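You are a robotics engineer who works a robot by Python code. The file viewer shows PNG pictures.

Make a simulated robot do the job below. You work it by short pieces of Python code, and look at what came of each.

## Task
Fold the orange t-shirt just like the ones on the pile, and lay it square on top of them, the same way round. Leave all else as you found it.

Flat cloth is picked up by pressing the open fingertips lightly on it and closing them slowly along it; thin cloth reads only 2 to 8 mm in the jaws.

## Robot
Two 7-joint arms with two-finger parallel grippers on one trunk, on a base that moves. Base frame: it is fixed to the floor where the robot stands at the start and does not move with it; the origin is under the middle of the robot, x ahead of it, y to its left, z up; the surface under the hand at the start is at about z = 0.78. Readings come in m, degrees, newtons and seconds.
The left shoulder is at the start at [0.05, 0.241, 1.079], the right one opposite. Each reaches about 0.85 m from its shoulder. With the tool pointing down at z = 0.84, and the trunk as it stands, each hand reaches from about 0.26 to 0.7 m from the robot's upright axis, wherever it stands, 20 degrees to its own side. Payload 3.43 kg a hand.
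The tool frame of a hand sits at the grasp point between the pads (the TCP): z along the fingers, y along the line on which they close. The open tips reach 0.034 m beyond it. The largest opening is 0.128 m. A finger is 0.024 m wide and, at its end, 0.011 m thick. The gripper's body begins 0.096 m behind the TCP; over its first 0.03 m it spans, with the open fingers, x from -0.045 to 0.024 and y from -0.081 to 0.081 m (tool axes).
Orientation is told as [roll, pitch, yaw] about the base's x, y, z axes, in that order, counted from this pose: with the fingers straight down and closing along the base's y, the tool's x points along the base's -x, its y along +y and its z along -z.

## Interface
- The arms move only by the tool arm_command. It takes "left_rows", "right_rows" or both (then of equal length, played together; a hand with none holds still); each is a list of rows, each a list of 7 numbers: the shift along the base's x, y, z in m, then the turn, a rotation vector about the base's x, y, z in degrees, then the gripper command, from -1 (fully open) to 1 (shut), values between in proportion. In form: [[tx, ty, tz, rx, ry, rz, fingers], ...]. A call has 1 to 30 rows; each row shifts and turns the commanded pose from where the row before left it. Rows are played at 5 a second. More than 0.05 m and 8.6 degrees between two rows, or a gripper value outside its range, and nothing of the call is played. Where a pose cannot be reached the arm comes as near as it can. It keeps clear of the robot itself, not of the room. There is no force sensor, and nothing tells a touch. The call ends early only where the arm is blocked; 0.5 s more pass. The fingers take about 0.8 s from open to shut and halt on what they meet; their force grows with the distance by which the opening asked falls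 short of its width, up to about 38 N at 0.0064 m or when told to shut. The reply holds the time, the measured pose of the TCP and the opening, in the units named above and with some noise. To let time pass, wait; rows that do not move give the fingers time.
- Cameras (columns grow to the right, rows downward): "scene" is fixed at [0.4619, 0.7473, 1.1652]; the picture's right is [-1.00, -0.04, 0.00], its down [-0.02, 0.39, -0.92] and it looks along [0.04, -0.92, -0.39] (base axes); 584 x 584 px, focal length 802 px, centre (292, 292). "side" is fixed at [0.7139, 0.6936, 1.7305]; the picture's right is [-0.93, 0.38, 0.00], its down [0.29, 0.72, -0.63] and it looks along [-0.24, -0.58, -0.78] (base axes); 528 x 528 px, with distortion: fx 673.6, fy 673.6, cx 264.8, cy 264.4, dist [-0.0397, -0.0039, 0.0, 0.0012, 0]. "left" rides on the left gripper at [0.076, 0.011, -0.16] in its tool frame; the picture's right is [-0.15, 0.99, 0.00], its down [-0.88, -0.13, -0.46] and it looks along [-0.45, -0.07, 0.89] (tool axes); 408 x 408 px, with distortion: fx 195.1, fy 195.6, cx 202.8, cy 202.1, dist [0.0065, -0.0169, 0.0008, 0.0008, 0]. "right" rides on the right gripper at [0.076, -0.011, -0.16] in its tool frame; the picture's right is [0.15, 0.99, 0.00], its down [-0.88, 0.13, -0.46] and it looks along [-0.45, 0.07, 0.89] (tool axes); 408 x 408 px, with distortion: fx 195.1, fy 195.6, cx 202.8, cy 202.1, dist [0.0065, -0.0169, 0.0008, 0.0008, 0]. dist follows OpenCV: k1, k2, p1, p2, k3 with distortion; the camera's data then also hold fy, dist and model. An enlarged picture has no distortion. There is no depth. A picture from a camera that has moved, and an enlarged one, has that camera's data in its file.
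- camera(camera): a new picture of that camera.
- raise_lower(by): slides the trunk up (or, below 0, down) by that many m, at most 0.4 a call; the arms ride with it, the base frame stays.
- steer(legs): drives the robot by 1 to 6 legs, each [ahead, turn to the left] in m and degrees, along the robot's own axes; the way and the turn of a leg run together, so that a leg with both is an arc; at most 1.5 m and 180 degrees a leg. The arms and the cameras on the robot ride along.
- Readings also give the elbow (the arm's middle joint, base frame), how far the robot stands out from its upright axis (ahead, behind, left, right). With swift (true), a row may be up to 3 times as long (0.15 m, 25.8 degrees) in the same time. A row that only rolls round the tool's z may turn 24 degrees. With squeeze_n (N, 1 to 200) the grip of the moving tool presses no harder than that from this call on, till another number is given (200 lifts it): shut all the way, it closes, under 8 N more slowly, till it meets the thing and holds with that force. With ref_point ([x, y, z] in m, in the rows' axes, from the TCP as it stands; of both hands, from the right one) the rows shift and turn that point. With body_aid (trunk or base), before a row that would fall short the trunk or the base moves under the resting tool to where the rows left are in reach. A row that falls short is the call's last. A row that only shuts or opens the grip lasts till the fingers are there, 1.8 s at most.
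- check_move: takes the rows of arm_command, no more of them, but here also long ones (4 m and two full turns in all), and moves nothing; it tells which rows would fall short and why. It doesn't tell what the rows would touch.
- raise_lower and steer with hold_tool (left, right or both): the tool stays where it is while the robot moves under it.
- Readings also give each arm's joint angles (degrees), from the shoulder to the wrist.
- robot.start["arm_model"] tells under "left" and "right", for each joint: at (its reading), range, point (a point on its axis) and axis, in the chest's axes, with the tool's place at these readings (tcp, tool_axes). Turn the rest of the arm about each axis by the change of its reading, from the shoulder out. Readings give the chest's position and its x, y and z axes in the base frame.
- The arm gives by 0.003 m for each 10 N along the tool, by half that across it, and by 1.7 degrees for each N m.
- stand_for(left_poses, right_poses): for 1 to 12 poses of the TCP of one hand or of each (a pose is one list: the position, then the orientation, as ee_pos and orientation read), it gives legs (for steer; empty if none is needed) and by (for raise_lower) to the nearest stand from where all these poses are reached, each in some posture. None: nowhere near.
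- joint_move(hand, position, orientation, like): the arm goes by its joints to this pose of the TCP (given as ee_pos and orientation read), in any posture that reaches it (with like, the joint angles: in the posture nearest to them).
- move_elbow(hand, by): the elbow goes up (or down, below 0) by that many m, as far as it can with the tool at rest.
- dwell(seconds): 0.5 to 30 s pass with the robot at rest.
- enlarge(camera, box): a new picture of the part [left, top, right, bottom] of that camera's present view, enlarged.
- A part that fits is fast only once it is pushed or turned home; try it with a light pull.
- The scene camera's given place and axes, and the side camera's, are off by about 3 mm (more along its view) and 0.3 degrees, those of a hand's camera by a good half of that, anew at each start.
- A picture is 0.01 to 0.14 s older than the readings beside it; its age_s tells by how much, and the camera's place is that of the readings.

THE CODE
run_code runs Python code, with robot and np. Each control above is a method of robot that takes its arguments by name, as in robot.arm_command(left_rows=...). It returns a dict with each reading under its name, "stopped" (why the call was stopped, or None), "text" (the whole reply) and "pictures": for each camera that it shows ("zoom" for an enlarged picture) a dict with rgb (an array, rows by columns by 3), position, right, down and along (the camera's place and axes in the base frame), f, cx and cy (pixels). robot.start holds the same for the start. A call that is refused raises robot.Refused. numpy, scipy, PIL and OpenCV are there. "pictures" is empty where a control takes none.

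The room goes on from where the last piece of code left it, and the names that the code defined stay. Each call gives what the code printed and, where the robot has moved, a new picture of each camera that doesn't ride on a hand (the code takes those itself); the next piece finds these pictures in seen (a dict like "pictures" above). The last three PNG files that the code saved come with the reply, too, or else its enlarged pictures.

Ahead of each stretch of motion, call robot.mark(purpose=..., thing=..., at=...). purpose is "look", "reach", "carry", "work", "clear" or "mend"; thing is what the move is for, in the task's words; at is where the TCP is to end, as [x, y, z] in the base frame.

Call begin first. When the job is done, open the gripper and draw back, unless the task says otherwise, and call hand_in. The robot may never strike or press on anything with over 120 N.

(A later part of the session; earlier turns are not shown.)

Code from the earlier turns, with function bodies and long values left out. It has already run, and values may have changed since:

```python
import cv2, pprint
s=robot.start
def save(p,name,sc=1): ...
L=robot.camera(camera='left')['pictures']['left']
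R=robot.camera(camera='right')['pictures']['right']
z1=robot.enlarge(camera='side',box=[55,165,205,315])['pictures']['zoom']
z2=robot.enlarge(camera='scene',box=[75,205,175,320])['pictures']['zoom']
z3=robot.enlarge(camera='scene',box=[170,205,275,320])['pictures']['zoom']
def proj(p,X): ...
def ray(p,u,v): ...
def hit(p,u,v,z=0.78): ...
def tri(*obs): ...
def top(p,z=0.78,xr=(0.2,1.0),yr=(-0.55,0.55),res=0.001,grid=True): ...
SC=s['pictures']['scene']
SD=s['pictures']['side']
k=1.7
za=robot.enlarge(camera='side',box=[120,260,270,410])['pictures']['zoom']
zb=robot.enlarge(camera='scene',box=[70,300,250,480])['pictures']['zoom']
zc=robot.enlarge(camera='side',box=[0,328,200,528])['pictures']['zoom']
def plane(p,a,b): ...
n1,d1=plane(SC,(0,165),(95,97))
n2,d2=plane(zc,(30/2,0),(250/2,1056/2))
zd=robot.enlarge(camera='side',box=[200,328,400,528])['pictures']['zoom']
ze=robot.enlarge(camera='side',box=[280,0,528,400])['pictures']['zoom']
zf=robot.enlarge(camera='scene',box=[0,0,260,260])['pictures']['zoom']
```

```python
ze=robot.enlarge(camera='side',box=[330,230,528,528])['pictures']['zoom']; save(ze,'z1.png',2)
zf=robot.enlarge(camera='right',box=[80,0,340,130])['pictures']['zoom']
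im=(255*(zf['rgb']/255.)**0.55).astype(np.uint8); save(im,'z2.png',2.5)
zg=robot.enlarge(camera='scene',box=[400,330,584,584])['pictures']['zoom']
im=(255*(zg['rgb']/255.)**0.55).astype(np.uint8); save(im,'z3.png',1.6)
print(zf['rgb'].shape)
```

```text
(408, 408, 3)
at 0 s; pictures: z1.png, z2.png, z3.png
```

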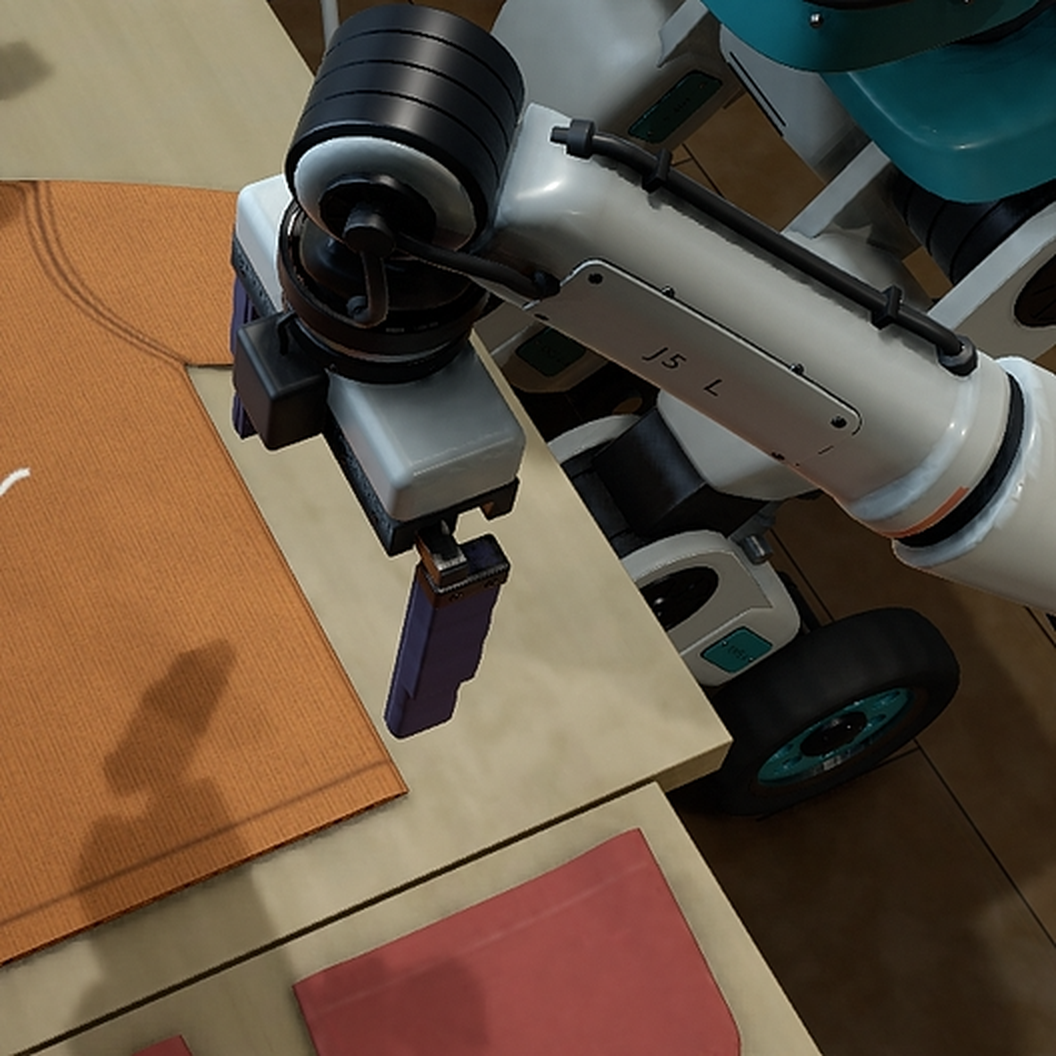

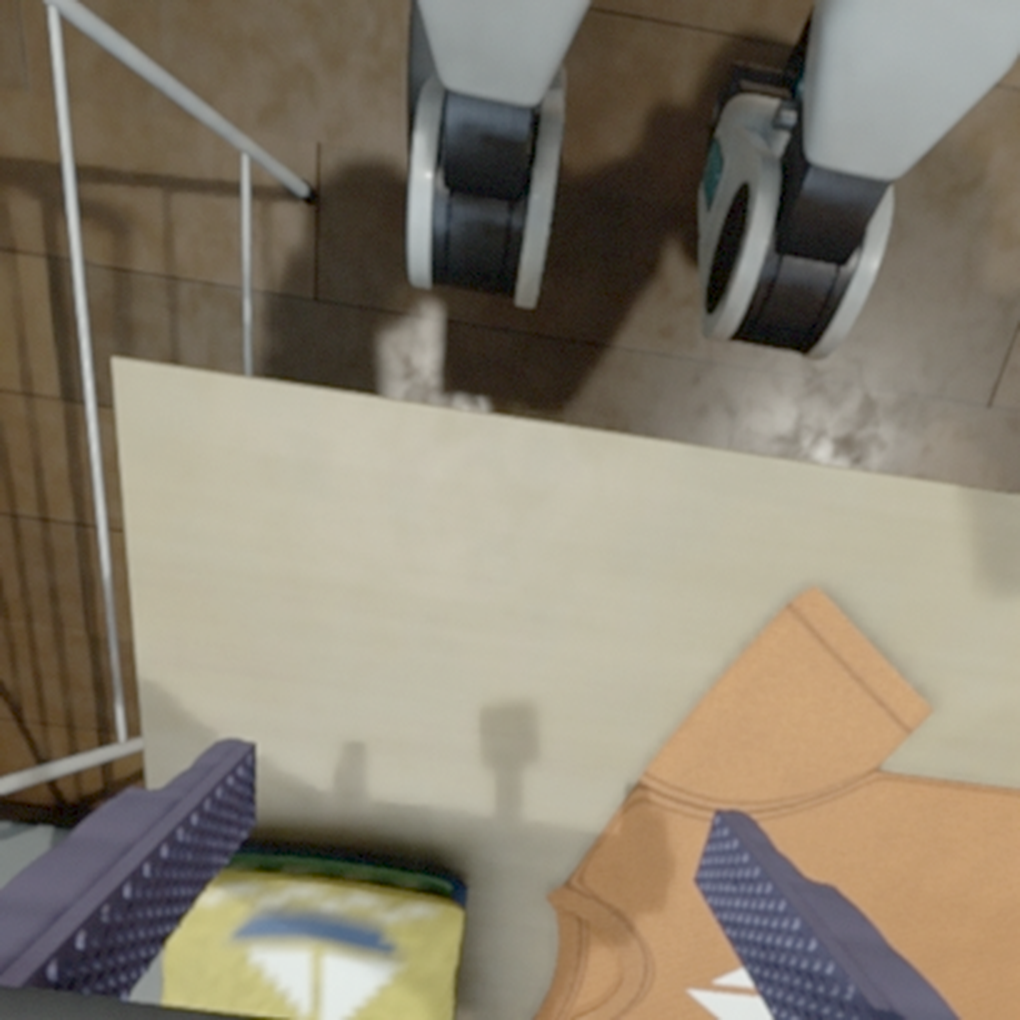

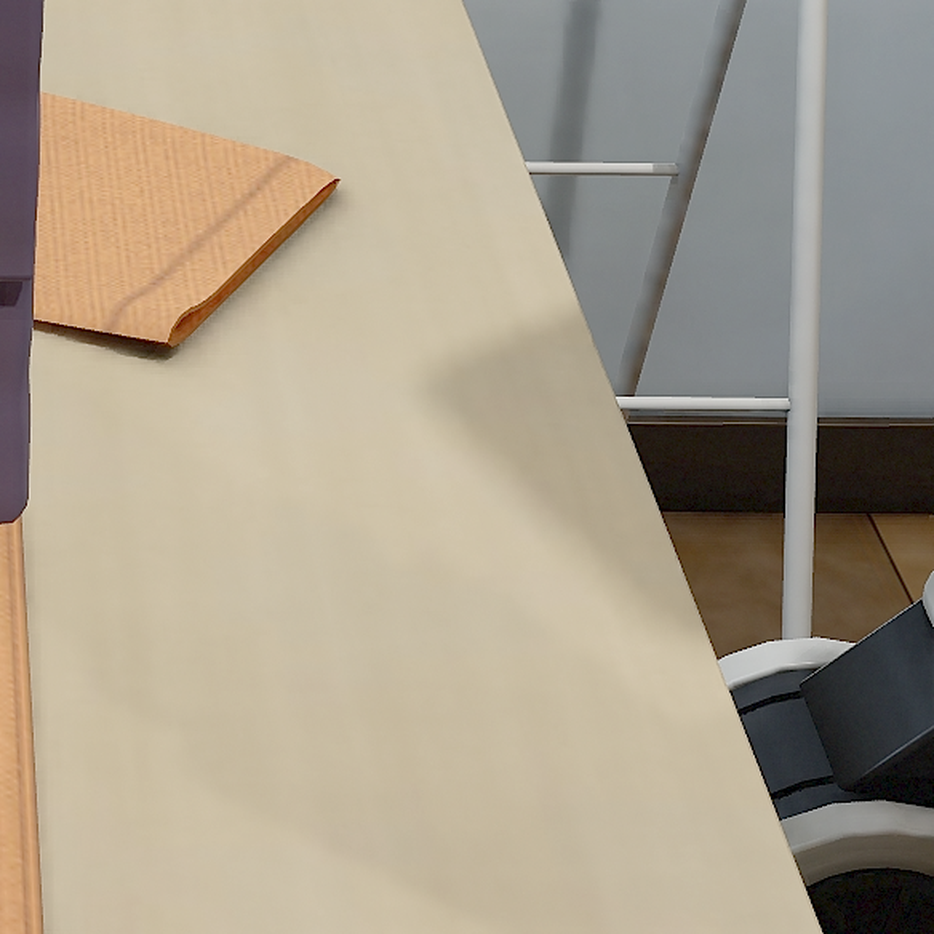

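```python
print('knee L',tri((R,560/2,120/2),(L,240/2,82/2)))
print('knee R',tri((R,405/2,93/2),(L,75/2,118/2)))
print('rack foot',hit(zf,310/2.5,198/2.5,0.0))
# rack bars
print(tri((SC,555,174),(SD,311,25)), tri((SC,211,173),(SD,71,70)))
for (a,b) in [((0,0),(0,0))]: pass
def barx(obs):
    # lines along x: return y,z
    A=[];b=[]
    for p,u,v in obs:
        d=ray(p,u,v); n=np.array([d[2],-d[1]]); n/=np.linalg.norm(n); A.append(n); b.append(n@p['position'][1:])
    return np.linalg.lstsq(np.array(A),np.array(b),rcond=None)[0]
print('bar R long',barx([(R,200/2,150/2),(SC,450,173)]))
print('bar R long2',barx([(R,200/2,150/2),(SD,150,59)]),barx([(R,200/2,150/2),(SD,150,88)]),barx([(R,200/2,150/2),(SD,150,150)]))
from scipy.spatial.transform import Rotation as Rot
from scipy.optimize import least_squares
AM=s['arm_model']
def fk(h,q):
    m=AM[h]; Rm=np.eye(3); t=np.zeros(3); pts=[]
    for i in range(7):
        a=np.array(m['axis'][i]); a/=np.linalg.norm(a); p=np.array(m['point'][i])
        pts.append(Rm@p+t)
        Ri=Rot.from_rotvec(a*np.radians(q[i]-m['at'][i])).as_matrix()
        t=t+Rm@(p-Ri@p); Rm=Rm@Ri
    return Rm@np.array(m['tcp'])+t, Rm@np.array(m['tool_axes']).T, np.array(pts)
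for h in AM:
    P=np.array(AM[h]['point']); print(h,np.linalg.norm(P[3]-P[1]),np.linalg.norm(P[5]-P[3]),np.linalg.norm(P[5]-AM[h]['tcp']))
    for j4 in (2,10,20,30):
        q=list(AM[h]['at']); q[3]=j4; pts=fk(h,q)[2]; print(j4,np.linalg.norm(pts[5]-pts[1]))
```

```text
knee L (array([0.20486075, 0.12408315, 0.42793725]), [0.002, 0.002])
knee R (array([ 0.20737995, -0.12006781,  0.43556344]), [0.0006, 0.0006])
rack foot [ 0.05406676 -0.35086359  0.        ]
(array([ 0.0403173 , -0.67746194,  0.7973825 ]), [0.0099, 0.0099]) (array([ 0.65146992, -0.7056485 ,  0.79366303]), [0.0249, 0.0249])
bar R long [-0.21434324  0.91407224]
bar R long2 [-0.0783331   1.21134373] [-0.10910299  1.14409131] [-0.19402018  0.95849149]
left 0.3106709191411388 0.30068550014924234 0.236
2 0.6106546233545957
10 0.6112100192524611
20 0.6077189826659939
30 0.5996041038693269
right 0.3105845778527968 0.3006168657943197 0.236
2 0.610490008948446
10 0.6110595184190011
20 0.6075871428338931
30 0.5994919241785195
at 0 s; pictures: none, as the robot has not moved
```

```python
def drawpts(p,pts,sc=2):
    im=cv2.resize(p['rgb'],None,fx=sc,fy=sc,interpolation=cv2.INTER_CUBIC)
    for i,X in enumerate(pts):
        u,v=proj(p,X); cv2.circle(im,(int(u*sc),int(v*sc)),4,(255,0,0),1); cv2.putText(im,str(i),(int(u*sc)+4,int(v*sc)),0,0.5,(255,0,0),1)
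    return im
# joints of bars with the near upright, scene and side
scp=[(556,174),(558,160),(540,286),(537,301),(515,376),(545,440)]
sdp=[(311,25),(323,46),(303,95),(306,124),(296,139),(325,205),(323,204),(308,47)]
for a in scp:
    for b in sdp:
        X,e=tri((SC,*a),(SD,*b))
        if e[0]<0.007: print(a,b,X.round(3),e)
print('legs cross',tri((SC,553,245),(SD,312,85)))
for v in (10,25,159,173,286,301,376,440):
    print(v,[barx([(R,u/2,150/2),(SC,450 if v>100 else 230,v)]).round(2) for u in (200,108,62,45)])
```

```text
(556, 174) (308, 47) [ 0.085 -0.567  0.82 ] [0.0055, 0.0055]
(558, 160) (311, 25) [ 0.058 -0.63   0.832] [0.0036, 0.0036]
(558, 160) (323, 46) [ 0.097 -0.489  0.867] [0.0056, 0.0056]
(540, 286) (303, 95) [ 0.038 -0.7    0.569] [0.0062, 0.0062]
(537, 301) (306, 124) [ 0.089 -0.553  0.598] [0.0016, 0.0016]
(515, 376) (325, 205) [ 0.187 -0.249  0.618] [0.0055, 0.0055]
(515, 376) (323, 204) [ 0.185 -0.26   0.612] [0.0042, 0.0042]
(545, 440) (325, 205) [ 0.069 -0.454  0.379] [0.0026, 0.0026]
(545, 440) (323, 204) [ 0.065 -0.469  0.368] [0.0009, 0.0009]
legs cross (array([ 0.06402034, -0.58464072,  0.6913131 ]), [0.0003, 0.0003])
10 [array([-0.13,  1.11]), array([-0.14,  1.11]), array([-0.15,  1.11]), array([-0.15,  1.11])]
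25 [array([-0.13,  1.09]), array([-0.15,  1.09]), array([-0.16,  1.09]), array([-0.16,  1.09])]
159 [array([-0.21,  0.93]), array([-0.26,  0.92]), array([-0.29,  0.91]), array([-0.31,  0.91])]
173 [array([-0.21,  0.91]), array([-0.28,  0.9 ]), array([-0.31,  0.89]), array([-0.33,  0.88])]
286 [array([-0.3 ,  0.73]), array([-0.42,  0.68]), array([-0.5 ,  0.65]), array([-0.53,  0.64])]
301 [array([-0.31,  0.7 ]), array([-0.45,  0.64]), array([-0.53,  0.61]), array([-0.56,  0.59])]
376 [array([-0.39,  0.54]), array([-0.59,  0.43]), array([-0.72,  0.35]), array([-0.78,  0.32])]
440 [array([-0.47,  0.37]), array([-0.75,  0.18]), array([-0.96,  0.04]), array([-1.06, -0.02])]
at 0 s; pictures: none, as the robot has not moved
```

```python
R0=np.diag([-1.,1,-1])
def ori(yaw=0,tx=0,ty=0):
    # fingers lean towards +x by tx, towards +y by ty (degrees)
    return Rot.from_euler('x',ty,degrees=True).as_matrix()@Rot.from_euler('y',-tx,degrees=True).as_matrix()@Rot.from_euler('z',yaw,degrees=True).as_matrix()@R0
def rpy2R(o): return Rot.from_euler('xyz',o,degrees=True).as_matrix()@R0
def R2rpy(Rm): return Rot.from_matrix(Rm@R0).as_euler('xyz',degrees=True)
def G(gap): return float(np.clip(1-2*gap/0.128,-1,1))
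ST=dict(s)
def cur(h): return np.array(ST[h+'_ee_pos']),rpy2R(ST[h+'_orientation'])
def chk(Lp,Rp,B=None):
    # poses: (tip position, R); B: imagined base pose (x,y,heading)
    out={}
    bx,by,bh=ST['robot x, y, heading']
    for h,ps in(('left',Lp),('right',Rp)):
        if not ps: continue
        p0,Ra=cur(h); rows=[]
        for tip,Rm in ps:
            p=np.array(tip,float)-0.034*Rm[:,2]
            if B is not None:
                T=Rot.from_euler('z',bh-B[2],degrees=True).as_matrix()
                p=T@(p-np.array([B[0],B[1],0]))+np.array([bx,by,0]); Rm=T@Rm
            rv=Rot.from_matrix(Rm@Ra.T).as_rotvec(degrees=True)
            rows.append([*map(float,p-p0),*map(float,rv),0.3]); p0,Ra=p,Rm
        out[h+'_rows']=rows
    try: return robot.check_move(**out)['text']
    except robot.Refused as e: return 'REFUSED '+str(e)
for B in [(0.10,0.0,0),(0.10,0.015,15),(0.10,0.12,0)]:
    print('== stand',B)
    print('1:',chk([((.683,.35,.85),ori(-90)),((.683,.35,.782),ori(-90)),((.74,.35,1.11),ori(-90,45)),((.41,.35,.80),ori(-90,40))],
              [((.688,.012,.87),ori(-90)),((.688,.012,.782),ori(-90)),((.74,.012,1.11),ori(-90,45)),((.41,.012,.80),ori(-90,40))],B))
    print('3:',chk([((.54,.355,.87),ori(-180,-15)),((.54,.355,.782),ori(-180,-15)),((.54,.17,.97),ori(-180,-15)),((.54,-.01,.80),ori(-180,-15,25))],
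              [((.42,.1,.9),ori(0,15)),((.42,.355,.782),ori(0,15)),((.42,.17,.97),ori(0,15)),((.42,-.01,.80),ori(0,15,25))],B))
zs=robot.enlarge(camera='side',box=[30,198,360,528])['pictures']['zoom']
save(top(zs,z=0.784,xr=(0.33,0.87),yr=(-0.1,0.42),res=0.0005),'t1.png')
```

```text
== stand (0.1, 0.0, 0)
1: left hand would fall short: row 4 (row 4: joint 4 at its end (1 is at the shoulder); short by 0.16 m and 2.0 degrees; the last pose is in reach with the trunk moved by 0.15 m; with body_aid the robot looks for a place from which the rows are in reach)
right hand would fall short: row 4 (row 4: the arm would meet the robot's body; short by 0.069 m and 1.0 degrees; no clear posture reaches the last pose from here; it does with the base -0.1 m ahead and 0.0 to the left; it does with the tool turned by [0.0, 15.0, 0.0] degrees about the base axes; with body_aid the robot looks for a place from which the rows are in reach)
3: left hand would fall short: row 1, 2, 3, 4 (row 1: joint 3, 7 at its end (1 is at the shoulder); short by 0.009 m and 31.0 degrees; no clear posture reaches the last pose from here; it does with the base 0.1 m ahead and 0.0 to the left and the trunk moved by 0.15; it does with the tool turned by [0.0, -27.0, -13.0] degrees about the base axes; with body_aid the robot looks for a place from which the rows are in reach)
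right hand would fall short: row 2, 3 (row 2: the arm would meet the robot's body; short by 0.214 m and 0.0 degrees; another posture of the arm reaches the last pose; with body_aid the robot looks for a place from which the rows are in reach)
== stand (0.1, 0.015, 15)
1: left hand would fall short: row 4 (row 4: joint 4 at its end (1 is at the shoulder); short by 0.086 m and 1.0 degrees; the last pose is in reach with the trunk moved by 0.1 m; with body_aid the robot looks for a place from which the rows are in reach)
right hand would fall short: row 4 (row 4: the arm would meet the robot's body; short by 0.077 m and 1.0 degrees; no clear posture reaches the last pose from here; it does with the base -0.1 m ahead and 0.0 to the left; it does with the tool turned by [8.0, 29.0, 0.0] degrees about the base axes; with body_aid the robot looks for a place from which the rows are in reach)
3: left hand would fall short: row 1, 2, 3, 4 (row 1: joint 3, 7 at its end (1 is at the shoulder); short by 0.014 m and 18.0 degrees; no clear posture reaches the last pose from here; with body_aid the robot looks for a place from which the rows are in reach)
right hand would fall short: row 2, 3, 4 (row 2: the arm would meet the robot's body; short by 0.102 m and 0.0 degrees; the last pose is in reach with the trunk moved by 0.15 m; with body_aid the robot looks for a place from which the rows are in reach)
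== stand (0.1, 0.12, 0)
1: left hand would fall short: row 4 (row 4: joint 4 at its end (1 is at the shoulder); short by 0.191 m and 2.0 degrees; the last pose is in reach with the trunk moved by 0.15 m; with body_aid the robot looks for a place from which the rows are in reach)
right hand would fall short: row 4 (row 4: joint 4 at its end (1 is at the shoulder); short by 0.145 m and 1.0 degrees; no clear posture reaches the last pose from here; it does with the base -0.1 m ahead and 0.0 to the left; it does with the tool turned by [0.0, 30.0, 0.0] degrees about the base axes; with body_aid the robot looks for a place from which the rows are in reach)
3: left hand would fall short: row 1, 2, 3, 4 (row 1: joint 3, 7 at its end (1 is at the shoulder); short by 0.021 m and 39.0 degrees; no clear posture reaches the last pose from here; with body_aid the robot looks for a place from which the rows are in reach)
right hand would fall short: row 2, 3, 4 (row 2: the arm would meet the robot's body; short by 0.08 m and 0.0 degrees; the last pose is in reach with the trunk moved by 0.1 m; with body_aid the robot looks for a place from which the rows are in reach)
at 0 s; pictures: scene, side, t1.png
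```

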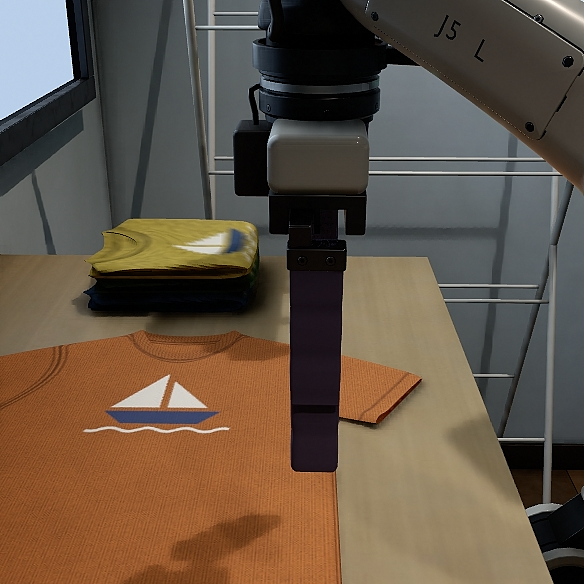

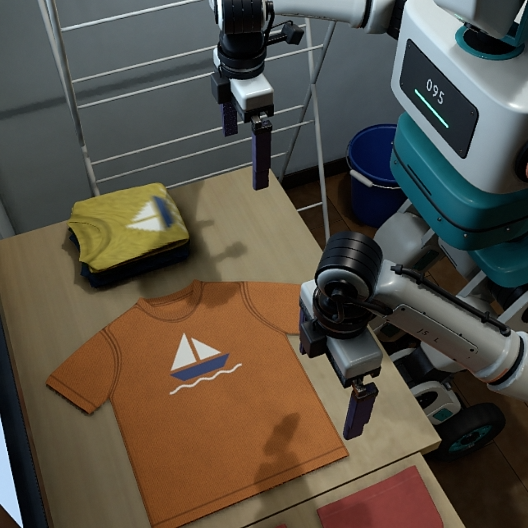

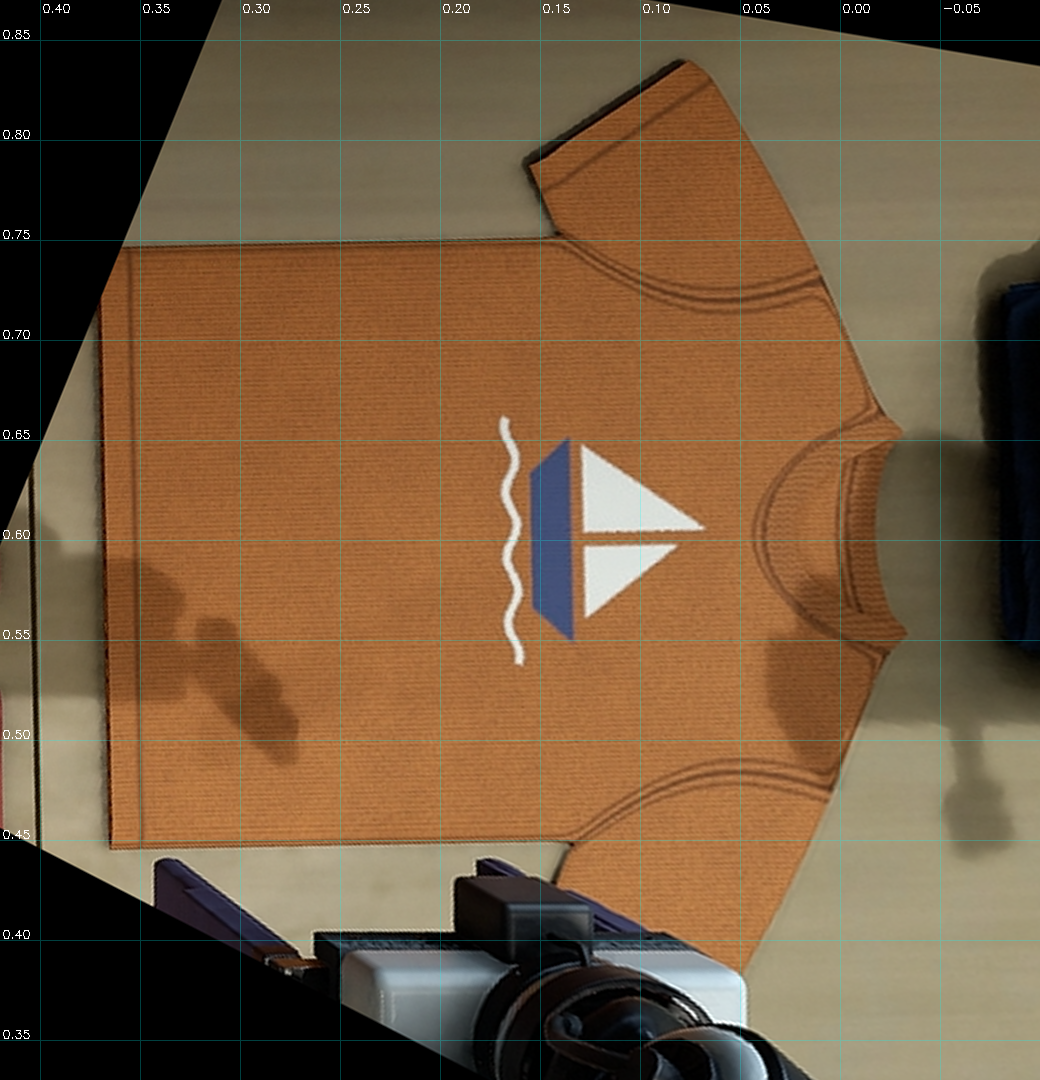

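```python
def short(t): 
    import re
    return ' | '.join(re.sub(r'; with body_aid.*','',x)[:230] for x in t.split('\n'))
xa=0.43
for B in [(0.11,0.0,0),(0.11,0.02,20),(0.11,0.12,0),(0.11,0.17,0),(0.11,0.12,10)]:
    print('== stand',B)
    print('1:',short(chk([((.683,.35,.85),ori(-90)),((.683,.35,.782),ori(-90)),((.76,.35,1.11),ori(-90,45)),((xa+.02,.35,.79),ori(-90,10)),((xa+.225,.35,.79),ori(-90,0))],
              [((.688,.012,.87),ori(-90)),((.688,.012,.782),ori(-90)),((.76,.012,1.11),ori(-90,45)),((xa+.02,.012,.79),ori(-90,10)),((xa+.305,.07,.782),ori(-90,0))],B)))
    n,f=xa+.018,xa+.147
    print('3 Lfar:',short(chk([((f,.355,.87),ori(0,-12)),((f,.355,.782),ori(0,-12)),((f,.17,.97),ori(0,-12)),((f,-.01,.80),ori(0,-12,20))],
              [((n,.1,.9),ori(0,12)),((n,.355,.782),ori(0,12)),((n,.17,.97),ori(0,12)),((n,-.01,.80),ori(0,12,20))],B)))
    print('3 Rfar:',short(chk([((n,.355,.87),ori(0,15)),((n,.355,.782),ori(0,15)),((n,.17,.97),ori(0,15)),((n,-.01,.80),ori(0,15,20))],
              [((f,.1,.9),ori(0,0)),((f,.355,.782),ori(0,0)),((f,.17,.97),ori(0,0)),((f,-.01,.80),ori(0,0,20))],B)))
```

```text
== stand (0.11, 0.0, 0)
1: right hand would fall short: row 5 (row 5: the arm would meet the robot's body; short by 0.043 m and 1.0 degrees; no clear posture reaches the last pose from here; it does with the base 0.1 m ahead and 0.0 to the left; it does wit
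3 Lfar: right hand would fall short: row 2, 3 (row 2: the arm would meet the robot's body; short by 0.202 m and 0.0 degrees; another posture of the arm reaches the last pose
3 Rfar: right hand would fall short: row 2, 3 (row 2: the arm would meet the robot's body; short by 0.227 m and 0.0 degrees; another posture of the arm reaches the last pose
== stand (0.11, 0.02, 20)
1: left hand would fall short: row 1, 2 (row 1: the arm is stretched; short by 0.006 m and 2.0 degrees; another posture of the arm reaches the last pose
3 Lfar: left hand would fall short: row 4 (row 4: the arm would meet the robot's body; short by 0.198 m and 15.0 degrees; no clear posture reaches the last pose from here | right hand would fall short: row 2, 3, 4 (row 2: the arm would meet the robot's body; short by 0.051 m and 0.0 degrees; the last pose is in reach with the trunk moved by 0.15 m
3 Rfar: left hand would fall short: row 4 (row 4: the arm would meet the robot's body; short by 0.06 m and 4.0 degrees; no clear posture reaches the last pose from here; it does with the tool turned by [-26.0, 12.0, -7.0] degrees about th | right hand would fall short: row 2, 3 (row 2: the arm would meet the robot's body; short by 0.057 m and 0.0 degrees; another posture of the arm reaches the last pose
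== stand (0.11, 0.12, 0)
1: every row is in reach
3 Lfar: left hand would fall short: row 4 (row 4: the arm would meet the robot's body; short by 0.113 m and 9.0 degrees; no clear posture reaches the last pose from here | right hand would fall short: row 2, 3 (row 2: the arm would meet the robot's body; short by 0.071 m and 0.0 degrees; another posture of the arm reaches the last pose
3 Rfar: left hand would fall short: row 2, 3, 4 (row 2: joint 4 at its end (1 is at the shoulder); short by 0.089 m and 0.0 degrees; no clear posture reaches the last pose from here; it does with the tool turned by [-14.0, 1.0, -4.0] degr | right hand would fall short: row 2, 3 (row 2: the arm would meet the robot's body; short by 0.095 m and 0.0 degrees; another posture of the arm reaches the last pose
== stand (0.11, 0.17, 0)
1: every row is in reach
3 Lfar: left hand would fall short: row 4 (row 4: the arm would meet the robot's body; short by 0.162 m and 13.0 degrees; no clear posture reaches the last pose from here | right hand would fall short: row 2 (row 2: the arm would meet the robot's body; short by 0.016 m and 0.0 degrees; another posture of the arm reaches the last pose
3 Rfar: left hand would fall short: row 4 (row 4: the arm would meet the robot's body; short by 0.107 m and 9.0 degrees; no clear posture reaches the last pose from here; it does with the tool turned by [-29.0, 3.0, -7.0] degrees about th | right hand would fall short: row 2, 3 (row 2: the arm would meet the robot's body; short by 0.039 m and 0.0 degrees; another posture of the arm reaches the last pose
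== stand (0.11, 0.12, 10)
1: every row is in reach
3 Lfar: left hand would fall short: row 4 (row 4: the arm would meet the robot's body; short by 0.199 m and 15.0 degrees; no clear posture reaches the last pose from here | right hand would fall short: row 2, 4 (row 2: the arm would meet the robot's body; short by 0.007 m and 0.0 degrees; the last pose is in reach with the trunk moved by 0.1 m
3 Rfar: left hand would fall short: row 4 (row 4: the arm would meet the robot's body; short by 0.107 m and 9.0 degrees; no clear posture reaches the last pose from here; it does with the tool turned by [-28.0, 8.0, -7.0] degrees about th | right hand would fall short: row 2 (row 2: the arm would meet the robot's body; short by 0.019 m and 0.0 degrees; another posture of the arm reaches the last pose
at 0 s; pictures: scene, side
```

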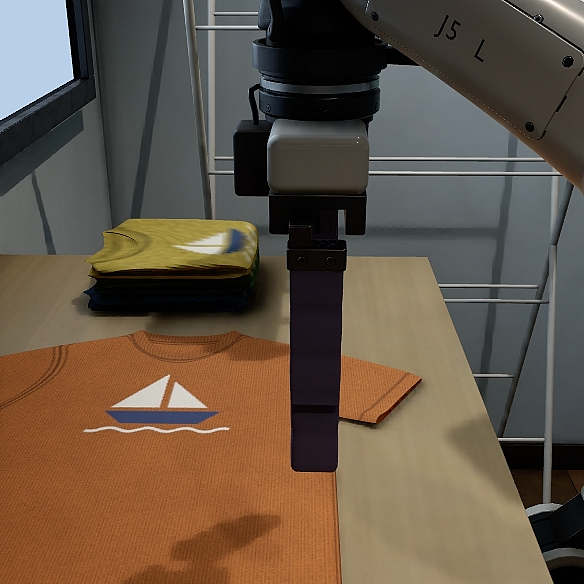

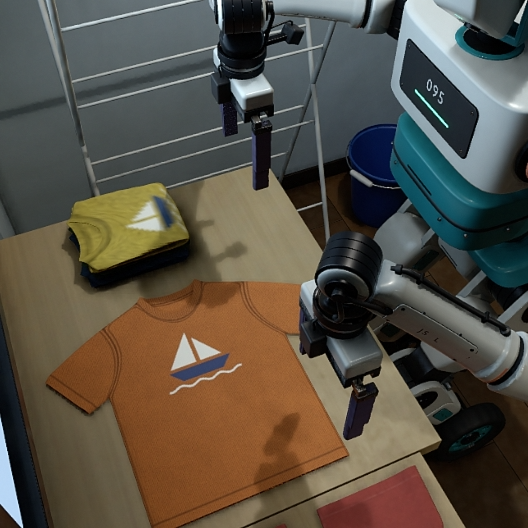

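```python
import time,re
def ok(Lp,Rp,B=None):
    t=chk(Lp,Rp,B); 
    if 'every row' in t: return '#'
    if 'another posture' in t: return 'p'
    if 'stretched' in t: return '.'
    if 'body' in t.split(';')[0]: return 'b'
    return 'j'
t0=time.time()
ys=np.arange(0.30,-0.31,-0.05)
for name,Rm in [('vertical',ori(-90)),('lean +y 20',ori(-90,0,20))]:
    print(name); print('     ',' '.join('%3d'%round(y*100) for y in ys))
    for x in np.arange(0.70,0.19,-0.05):
        print('%.2f '%x,' '.join('%3s'%ok(None,[((x,y,.782),Rm)]) for y in ys))
print(time.time()-t0)
```

```text
vertical
       30  25  20  15  10   5   0  -5 -10 -15 -20 -25 -30
0.70    b   b   b   b   .   .   .   .   .   .   .   j   .
0.65    b   b   b   b   .   .   .   .   .   #   #   #   #
0.60    b   b   b   b   b   b   #   #   #   #   #   #   #
0.55    b   b   b   b   b   #   #   #   #   #   #   #   #
0.50    b   b   b   b   #   #   #   #   #   #   #   #   #
0.45    b   b   b   #   #   #   #   #   #   #   #   #   #
0.40    b   b   b   #   #   #   #   #   #   #   #   #   #
0.35    b   b   b   #   #   #   #   #   #   #   #   #   #
0.30    b   b   b   #   #   #   #   #   #   #   #   #   #
0.25    b   b   b   #   #   #   #   #   #   j   j   j   j
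0.20    b   b   b   b   b   b   b   b   j   j   j   j   j
lean +y 20
       30  25  20  15  10   5   0  -5 -10 -15 -20 -25 -30
0.70    b   b   b   b   .   .   j   .   .   .   .   .   .
0.65    b   b   b   b   .   j   .   #   #   #   #   #   .
0.60    b   b   b   b   #   #   #   #   #   #   #   #   #
0.55    b   b   b   #   #   #   #   #   #   #   #   #   #
0.50    b   b   #   #   #   #   #   #   #   #   #   #   #
0.45    b   b   #   #   #   #   #   #   #   #   #   #   #
0.40    b   #   #   #   #   #   #   #   #   #   #   #   #
0.35    b   #   #   #   #   #   #   #   #   #   #   #   #
0.30    b   #   #   #   #   #   #   #   #   #   #   #   #
0.25    b   #   #   #   #   #   #   #   j   j   j   #   #
0.20    b   b   b   b   b   b   b   j   j   j   j   j   j
102.05585956573486
at 0 s; pictures: scene, side
```

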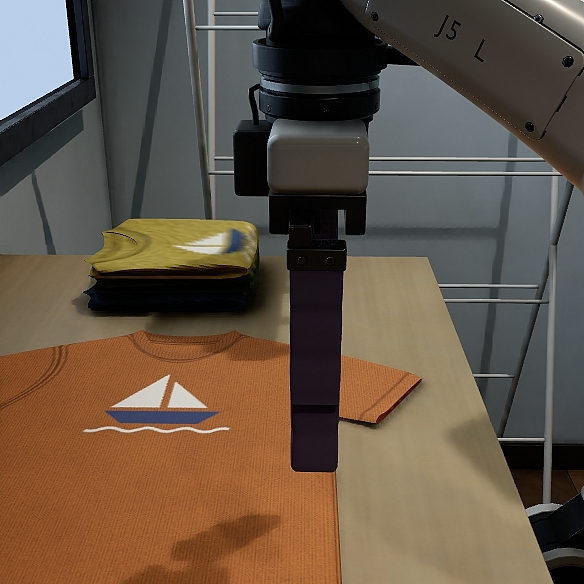

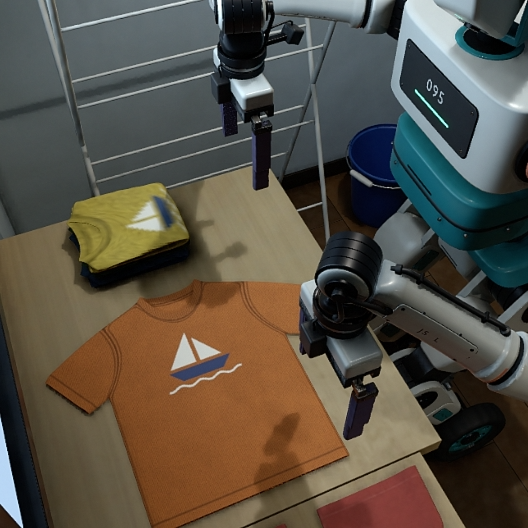

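```python
for z in (0.2,0.28): print('bucket rim',hit(SD,348,150,z).round(2),hit(SD,375,125,z).round(2),hit(SD,385,187,z).round(2))
print('wheel hub',hit(SD,467,438,0.1).round(2),'wheel rear',hit(SD,503,420,0.1).round(2))
xa=0.43
for B in [(0.11,0.13,12)]:
    print('1:',short(chk([((.683,.35,.85),ori(-90)),((.683,.35,.782),ori(-90)),((.76,.35,1.11),ori(-90,35)),((xa+.02,.35,.79),ori(-90,10)),((xa+.225,.35,.79),ori(-90,0)),((xa+.11,.35,.79),ori(-90,25))],
              [((.688,.012,.87),ori(-90)),((.688,.012,.782),ori(-90)),((.76,.012,1.11),ori(-90,35)),((xa+.02,.012,.79),ori(-90,10)),((xa+.305,.07,.782),ori(-90,0)),((xa+.02,.07,.79),ori(-90,15))],B)))
    n,f=xa+.018,xa+.147
    print('3 Lfar:',short(chk([((f,.355,.87),ori(0,-15)),((f,.355,.782),ori(0,-15)),((f,.17,.97),ori(0,-15))],
              [((n,.1,.9),ori(0,10)),((n,.355,.782),ori(0,10)),((n,.17,.97),ori(0,10))],B)))
for B in [(0.11,0.13,-5),(0.11,0.13,-12)]:
    print('3 end:',short(chk([((f,.17,.97),ori(0,-15)),((f,-.01,.80),ori(0,-10,0))],
              [((n,.17,.97),ori(0,10)),((n,-.01,.80),ori(0,10,0))],B)))
    print('4 pick:',short(chk([((n,.3,.9),ori(0,15)),((n,.16,.782),ori(0,15))],
              [((f,.0,.9),ori(0,-10)),((f,.16,.782),ori(0,-10))],B)))
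for B in [(0.11,0.13,-12),(0.11,0.13,-25)]:
    print('4 place:',short(chk([((.5,.1,1.05),ori(-45,15)),((.73,-.095,1.05),ori(-90,40,-12)),((.55,-.095,.86),ori(-90,30,-12))],
              [((.55,-.05,1.05),ori(-45,15)),((.73,-.22,1.05),ori(-90,40,12)),((.55,-.22,.86),ori(-90,30,12))],B)))
```

```text
bucket rim [-0.2  -0.81  0.2 ] [-0.35 -0.89  0.2 ] [-0.23 -0.61  0.2 ]
bucket rim [-0.16 -0.73  0.28] [-0.3  -0.81  0.28] [-0.18 -0.54  0.28]
wheel hub [-0.05  0.2   0.1 ] wheel rear [-0.17  0.2   0.1 ]
1: right hand would fall short: row 4 (row 4: joint 4 at its end (1 is at the shoulder); short by 0.018 m and 1.0 degrees; another posture of the arm reaches the last pose
3 Lfar: every row is in reach
3 end: every row is in reach
4 pick: every row is in reach
3 end: every row is in reach
4 pick: left hand would fall short: row 1, 2 (row 1: joint 4 at its end (1 is at the shoulder); short by 0.029 m and 3.0 degrees; another posture of the arm reaches the last pose | right hand would fall short: row 2 (row 2: the arm would meet the robot's body; short by 0.005 m and 0.0 degrees; no clear posture reaches the last pose from here; it does with the base 0.1 m ahead and 0.0 to the left; it does wit
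4 place: every row is in reach
4 place: every row is in reach
at 0 s; pictures: scene, side
```

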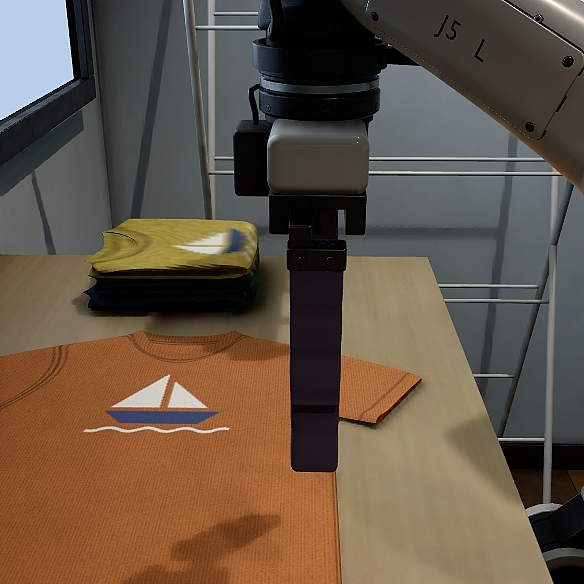

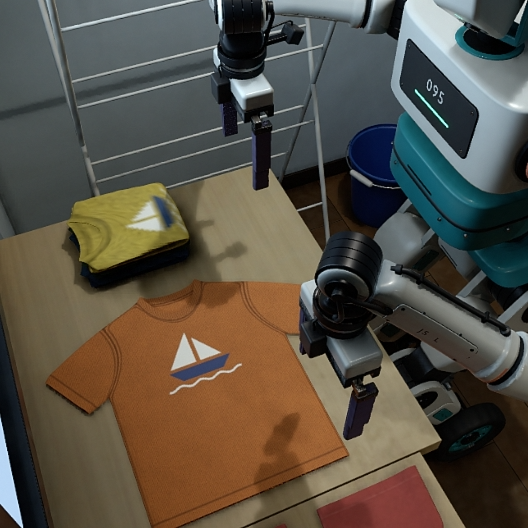

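```python
def upd(r):
    global ST
    ST=r; return r
def rep(r=None):
    r=r or ST
    print('t',r['t'],'stopped',r['stopped'],'base',r['robot x, y, heading'],'chest z',r['chest position'][2])
    for h in('left','right'):
        Rm=rpy2R(r[h+'_orientation']); tip=np.array(r[h+'_ee_pos'])+0.034*Rm[:,2]
        print(h,'tip',tip.round(4),'ori',r[h+'_orientation'],'gap',r[h+'_finger_gap'],'elbow',r[h+'_elbow'],'q',r[h+'_joint angles'])
robot.mark(purpose='reach',thing='orange t-shirt',at=[0.683,0.35,0.816])
r=upd(robot.steer(legs=[[0.0,62],[0.099,0]])); rep(); print(r['text'][-300:])
L=robot.camera(camera='left')['pictures']['left']; R=robot.camera(camera='right')['pictures']['right']
def br(p,g=0.6): return (255*(p['rgb']/255.)**g).astype(np.uint8)
save(br(L),'l.png',2); save(br(R),'r.png',2)
```

```text
t 4.1 stopped None base [0.0476, 0.0866, 62.0] chest z 1.0784
left tip [-0.0142  0.6483  0.9054] ori [0.1, 0.0, 62.0] gap 0.1278 elbow [-0.2594, 0.5287, 1.05] q [78.2, 53.4, -55.9, 97.5, 85.7, -115.2, 41.1]
right tip [0.3251 0.4293 0.9766] ori [0.0, 0.1, 62.0] gap 0.128 elbow [0.5079, 0.2262, 1.1175] q [96.1, 22.1, -66.5, 93.9, -81.9, 115.1, -105.3]
, -105.3]
right_elbow: [0.5079, 0.2262, 1.1175]
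trunk travel left (down, up): [-0.25, 0.151]
robot x, y, heading: [0.0476, 0.0866, 62.0]
stands out: [0.513, 0.28, 0.552, 0.409]
chest position: [0.0466, 0.0883, 1.0784]
chest axes: [[0.47, 0.8827, -0.0003], [-0.8827, 0.47, 0.0], [0.0001, 0.0003, 1.0]]
at 4 s; pictures: scene, side, l.png, r.png
```

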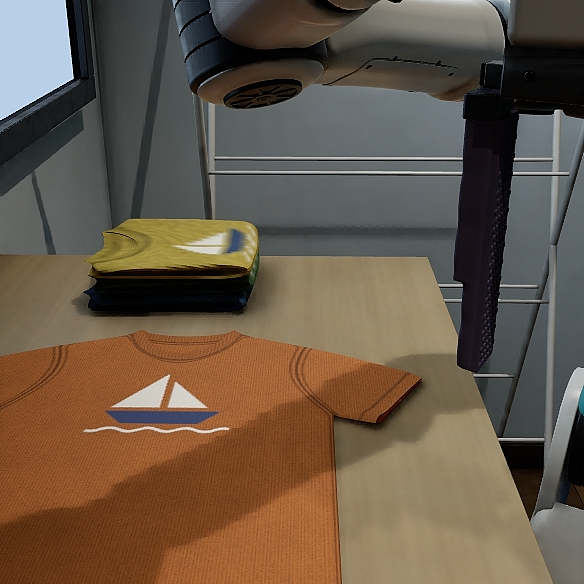

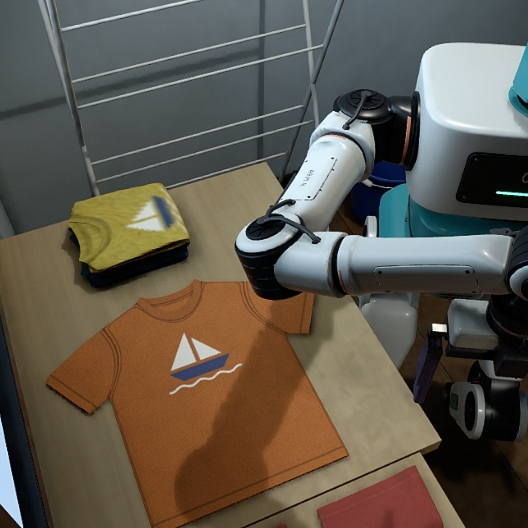

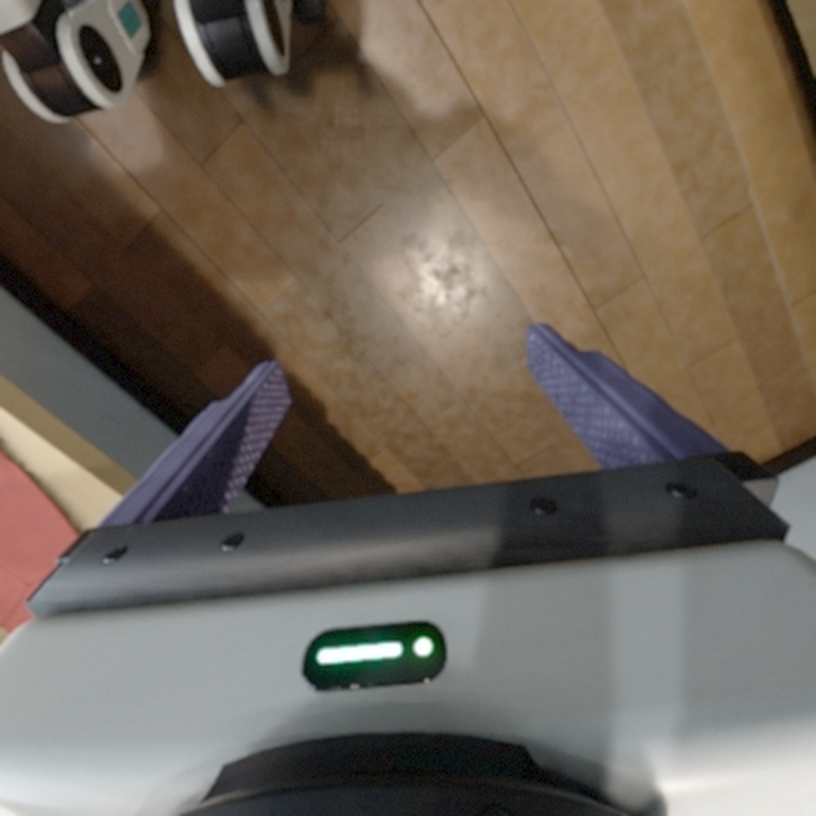

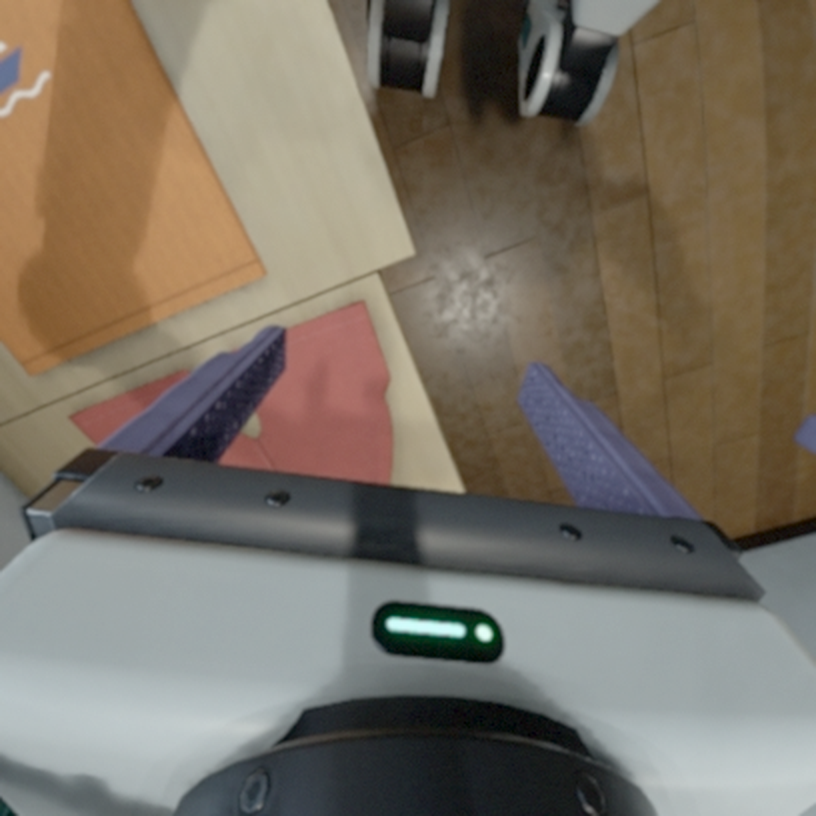

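```python
r=upd(robot.steer(legs=[[0.076,-50]])); rep()
L=robot.camera(camera='left')['pictures']['left']; R=robot.camera(camera='right')['pictures']['right']
save(L,'l.png',2); save(R,'r.png',2)
```

```text
t 6.9 stopped None base [0.1034, 0.1327, 11.8] chest z 1.0788
left tip [0.4968 0.536  0.906 ] ori [0.0, 0.0, 11.6] gap 0.1278 elbow [0.2497, 0.6499, 1.05] q [78.2, 53.4, -55.8, 97.5, 85.8, -115.2, 41.1]
right tip [0.545  0.134  0.9776] ori [0.1, 0.1, 11.6] gap 0.128 elbow [0.5117, -0.1342, 1.1166] q [96.1, 22.1, -66.5, 93.9, -81.9, 115.1, -105.3]
at 7 s; pictures: scene, side, l.png, r.png
```

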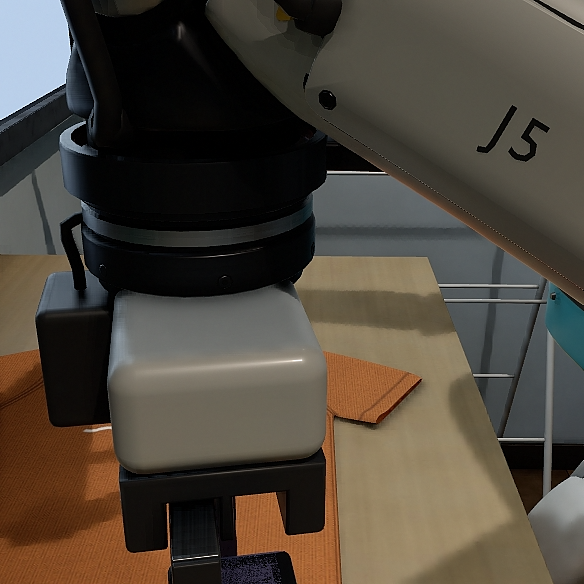

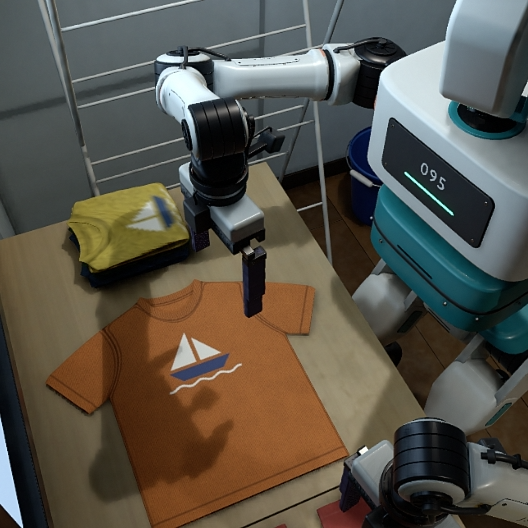

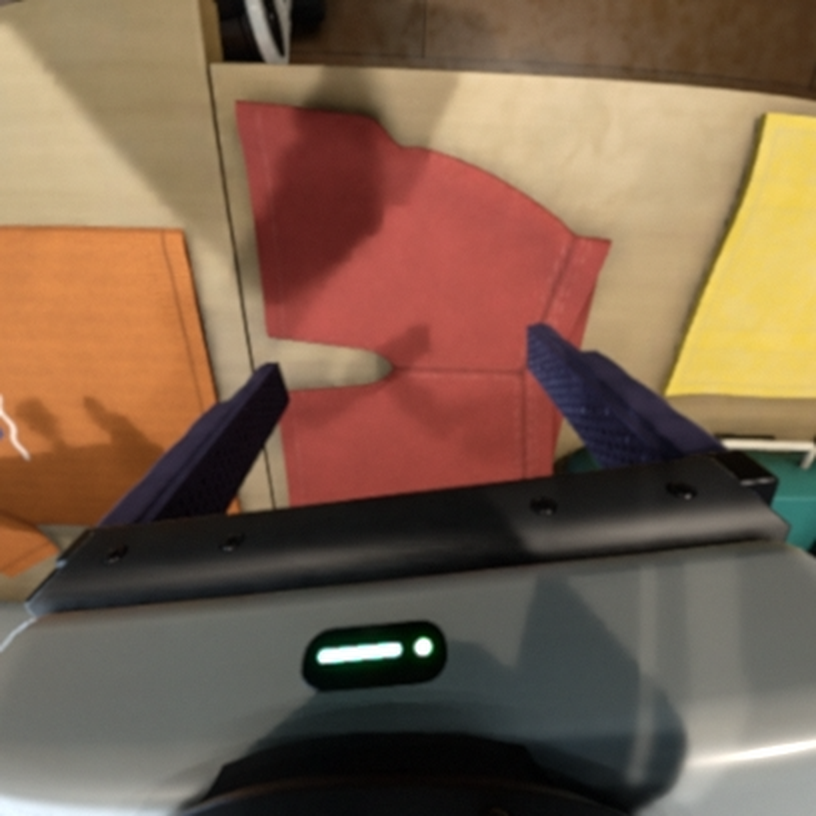

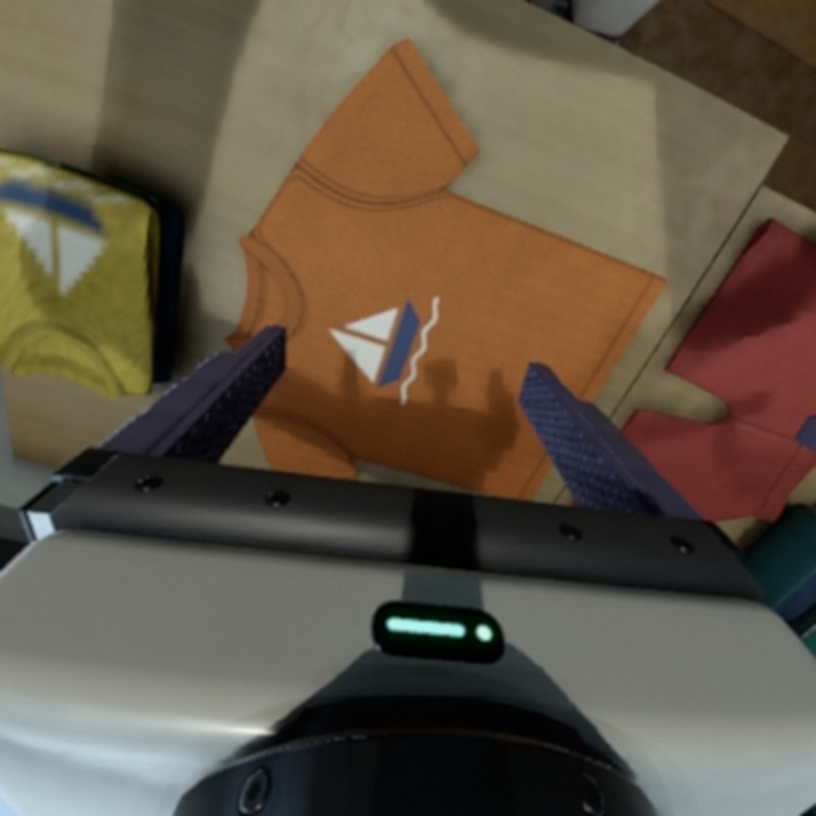

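```python
from scipy.interpolate import PchipInterpolator
CMD={}
def sync(h=None):
    for k in ([h] if h else ['left','right']):
        p,Rm=cur(k); CMD[k]=[p+0.034*Rm[:,2],Rm,CMD[k][2] if k in CMD else 0.128]
sync()
def plan(h,wps,n,ease=True):
    # wps: list of (fraction of time, tip, R, gap); None keeps the last value
    T=[0.];P=[CMD[h][0]];Rs=[CMD[h][1]];Gs=[CMD[h][2]]
    for f,p,Rm,g in wps:
        T.append(f);P.append(P[-1] if p is None else np.array(p,float));Rs.append(Rs[-1] if Rm is None else Rm);Gs.append(Gs[-1] if g is None else g)
    from scipy.spatial.transform import Slerp
    u=np.arange(1,n+1)/n
    if ease: u=0.5*u+0.5*(3*u*u-2*u**3)
    u=np.clip(u,0,1)
    pos=PchipInterpolator(T,np.array(P))(u); rot=Slerp(T,Rot.from_matrix(np.array(Rs)))(u).as_matrix(); gs=np.interp(u,T,Gs)
    return list(zip(pos,rot,gs))
def torows(h,seq):
    tip,Ra,_=CMD[h]; p0=tip-0.034*Ra[:,2]; rows=[]
    for t,Rm,g in seq:
        p=t-0.034*Rm[:,2]; rv=Rot.from_matrix(Rm@Ra.T).as_rotvec(degrees=True)
        rows.append([*map(float,p-p0),*map(float,rv),G(g)]); p0,Ra=p,Rm
    return rows
def play(Ls=None,Rs=None,dry=False,**kw):
    a={}
    if Ls: a['left_rows']=torows('left',Ls)
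    if Rs: a['right_rows']=torows('right',Rs)
    for k,v in a.items():
        v=np.array(v); m1=np.linalg.norm(v[:,:3],axis=1).max(); m2=np.linalg.norm(v[:,3:6],axis=1).max()
        if dry or m1>0.05 or m2>8.6: print(k,'max step',round(m1,4),round(m2,2))
    t=robot.check_move(**a)['text']
    if dry or 'every row' not in t:
        print('CHECK:',t); 
        if dry or not kw.pop('force',False): return None
    kw.pop('force',None)
    r=upd(robot.arm_command(**a,**kw))
    if Ls: CMD['left']=list(Ls[-1])
    if Rs: CMD['right']=list(Rs[-1])
    rep()
    for h in('left','right'):
        p,Rm=cur(h); print(h,'err mm',((p+0.034*Rm[:,2]-CMD[h][0])*1000).round(1),'deg',Rot.from_matrix(Rm@CMD[h][1].T).as_rotvec(degrees=True).round(1))
    if r['stopped']: print(r['text'])
    return r
def go(Lw=None,Rw=None,n=10,ease=True,dry=False,**kw):
    return play(plan('left',Lw,n,ease) if Lw else None, plan('right',Rw,n,ease) if Rw else None,dry,**kw)
def hands(sc=2):
    global L,R
    L=robot.camera(camera='left')['pictures']['left']; R=robot.camera(camera='right')['pictures']['right']
    save(L,'l.png',sc); save(R,'r.png',sc)
robot.mark(purpose='reach',thing='orange t-shirt',at=[0.6805,0.354,0.816])
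go([(0.7,(0.665,0.365,0.86),ori(-80),0.06),(1,(0.6805,0.354,0.805),ori(-89),0.05)],
   [(0.7,(0.675,0.022,0.875),ori(-80),0.06),(1,(0.687,0.010,0.805),ori(-89),0.05)],n=22)
hands()
```

```text
t 11.9 stopped None base [0.1036, 0.1327, 11.8] chest z 1.0797
left tip [0.6798 0.352  0.8046] ori [-0.2, 0.0, -89.0] gap 0.05 elbow [0.4013, 0.4682, 1.0642] q [86.9, 8.7, -83.6, 46.8, 83.8, -92.5, -62.8]
right tip [0.6862 0.0105 0.806 ] ori [-0.3, 0.0, -89.0] gap 0.05 elbow [0.4874, -0.2143, 1.0912] q [93.2, 37.7, -95.7, 78.6, -86.5, 87.0, -38.7]
left err mm [-0.7 -2.  -0.4] deg [-0.   0.2  0. ]
right err mm [-0.8  0.5  1. ] deg [-0.   0.3  0. ]
at 12 s; pictures: scene, side, l.png, r.png
```

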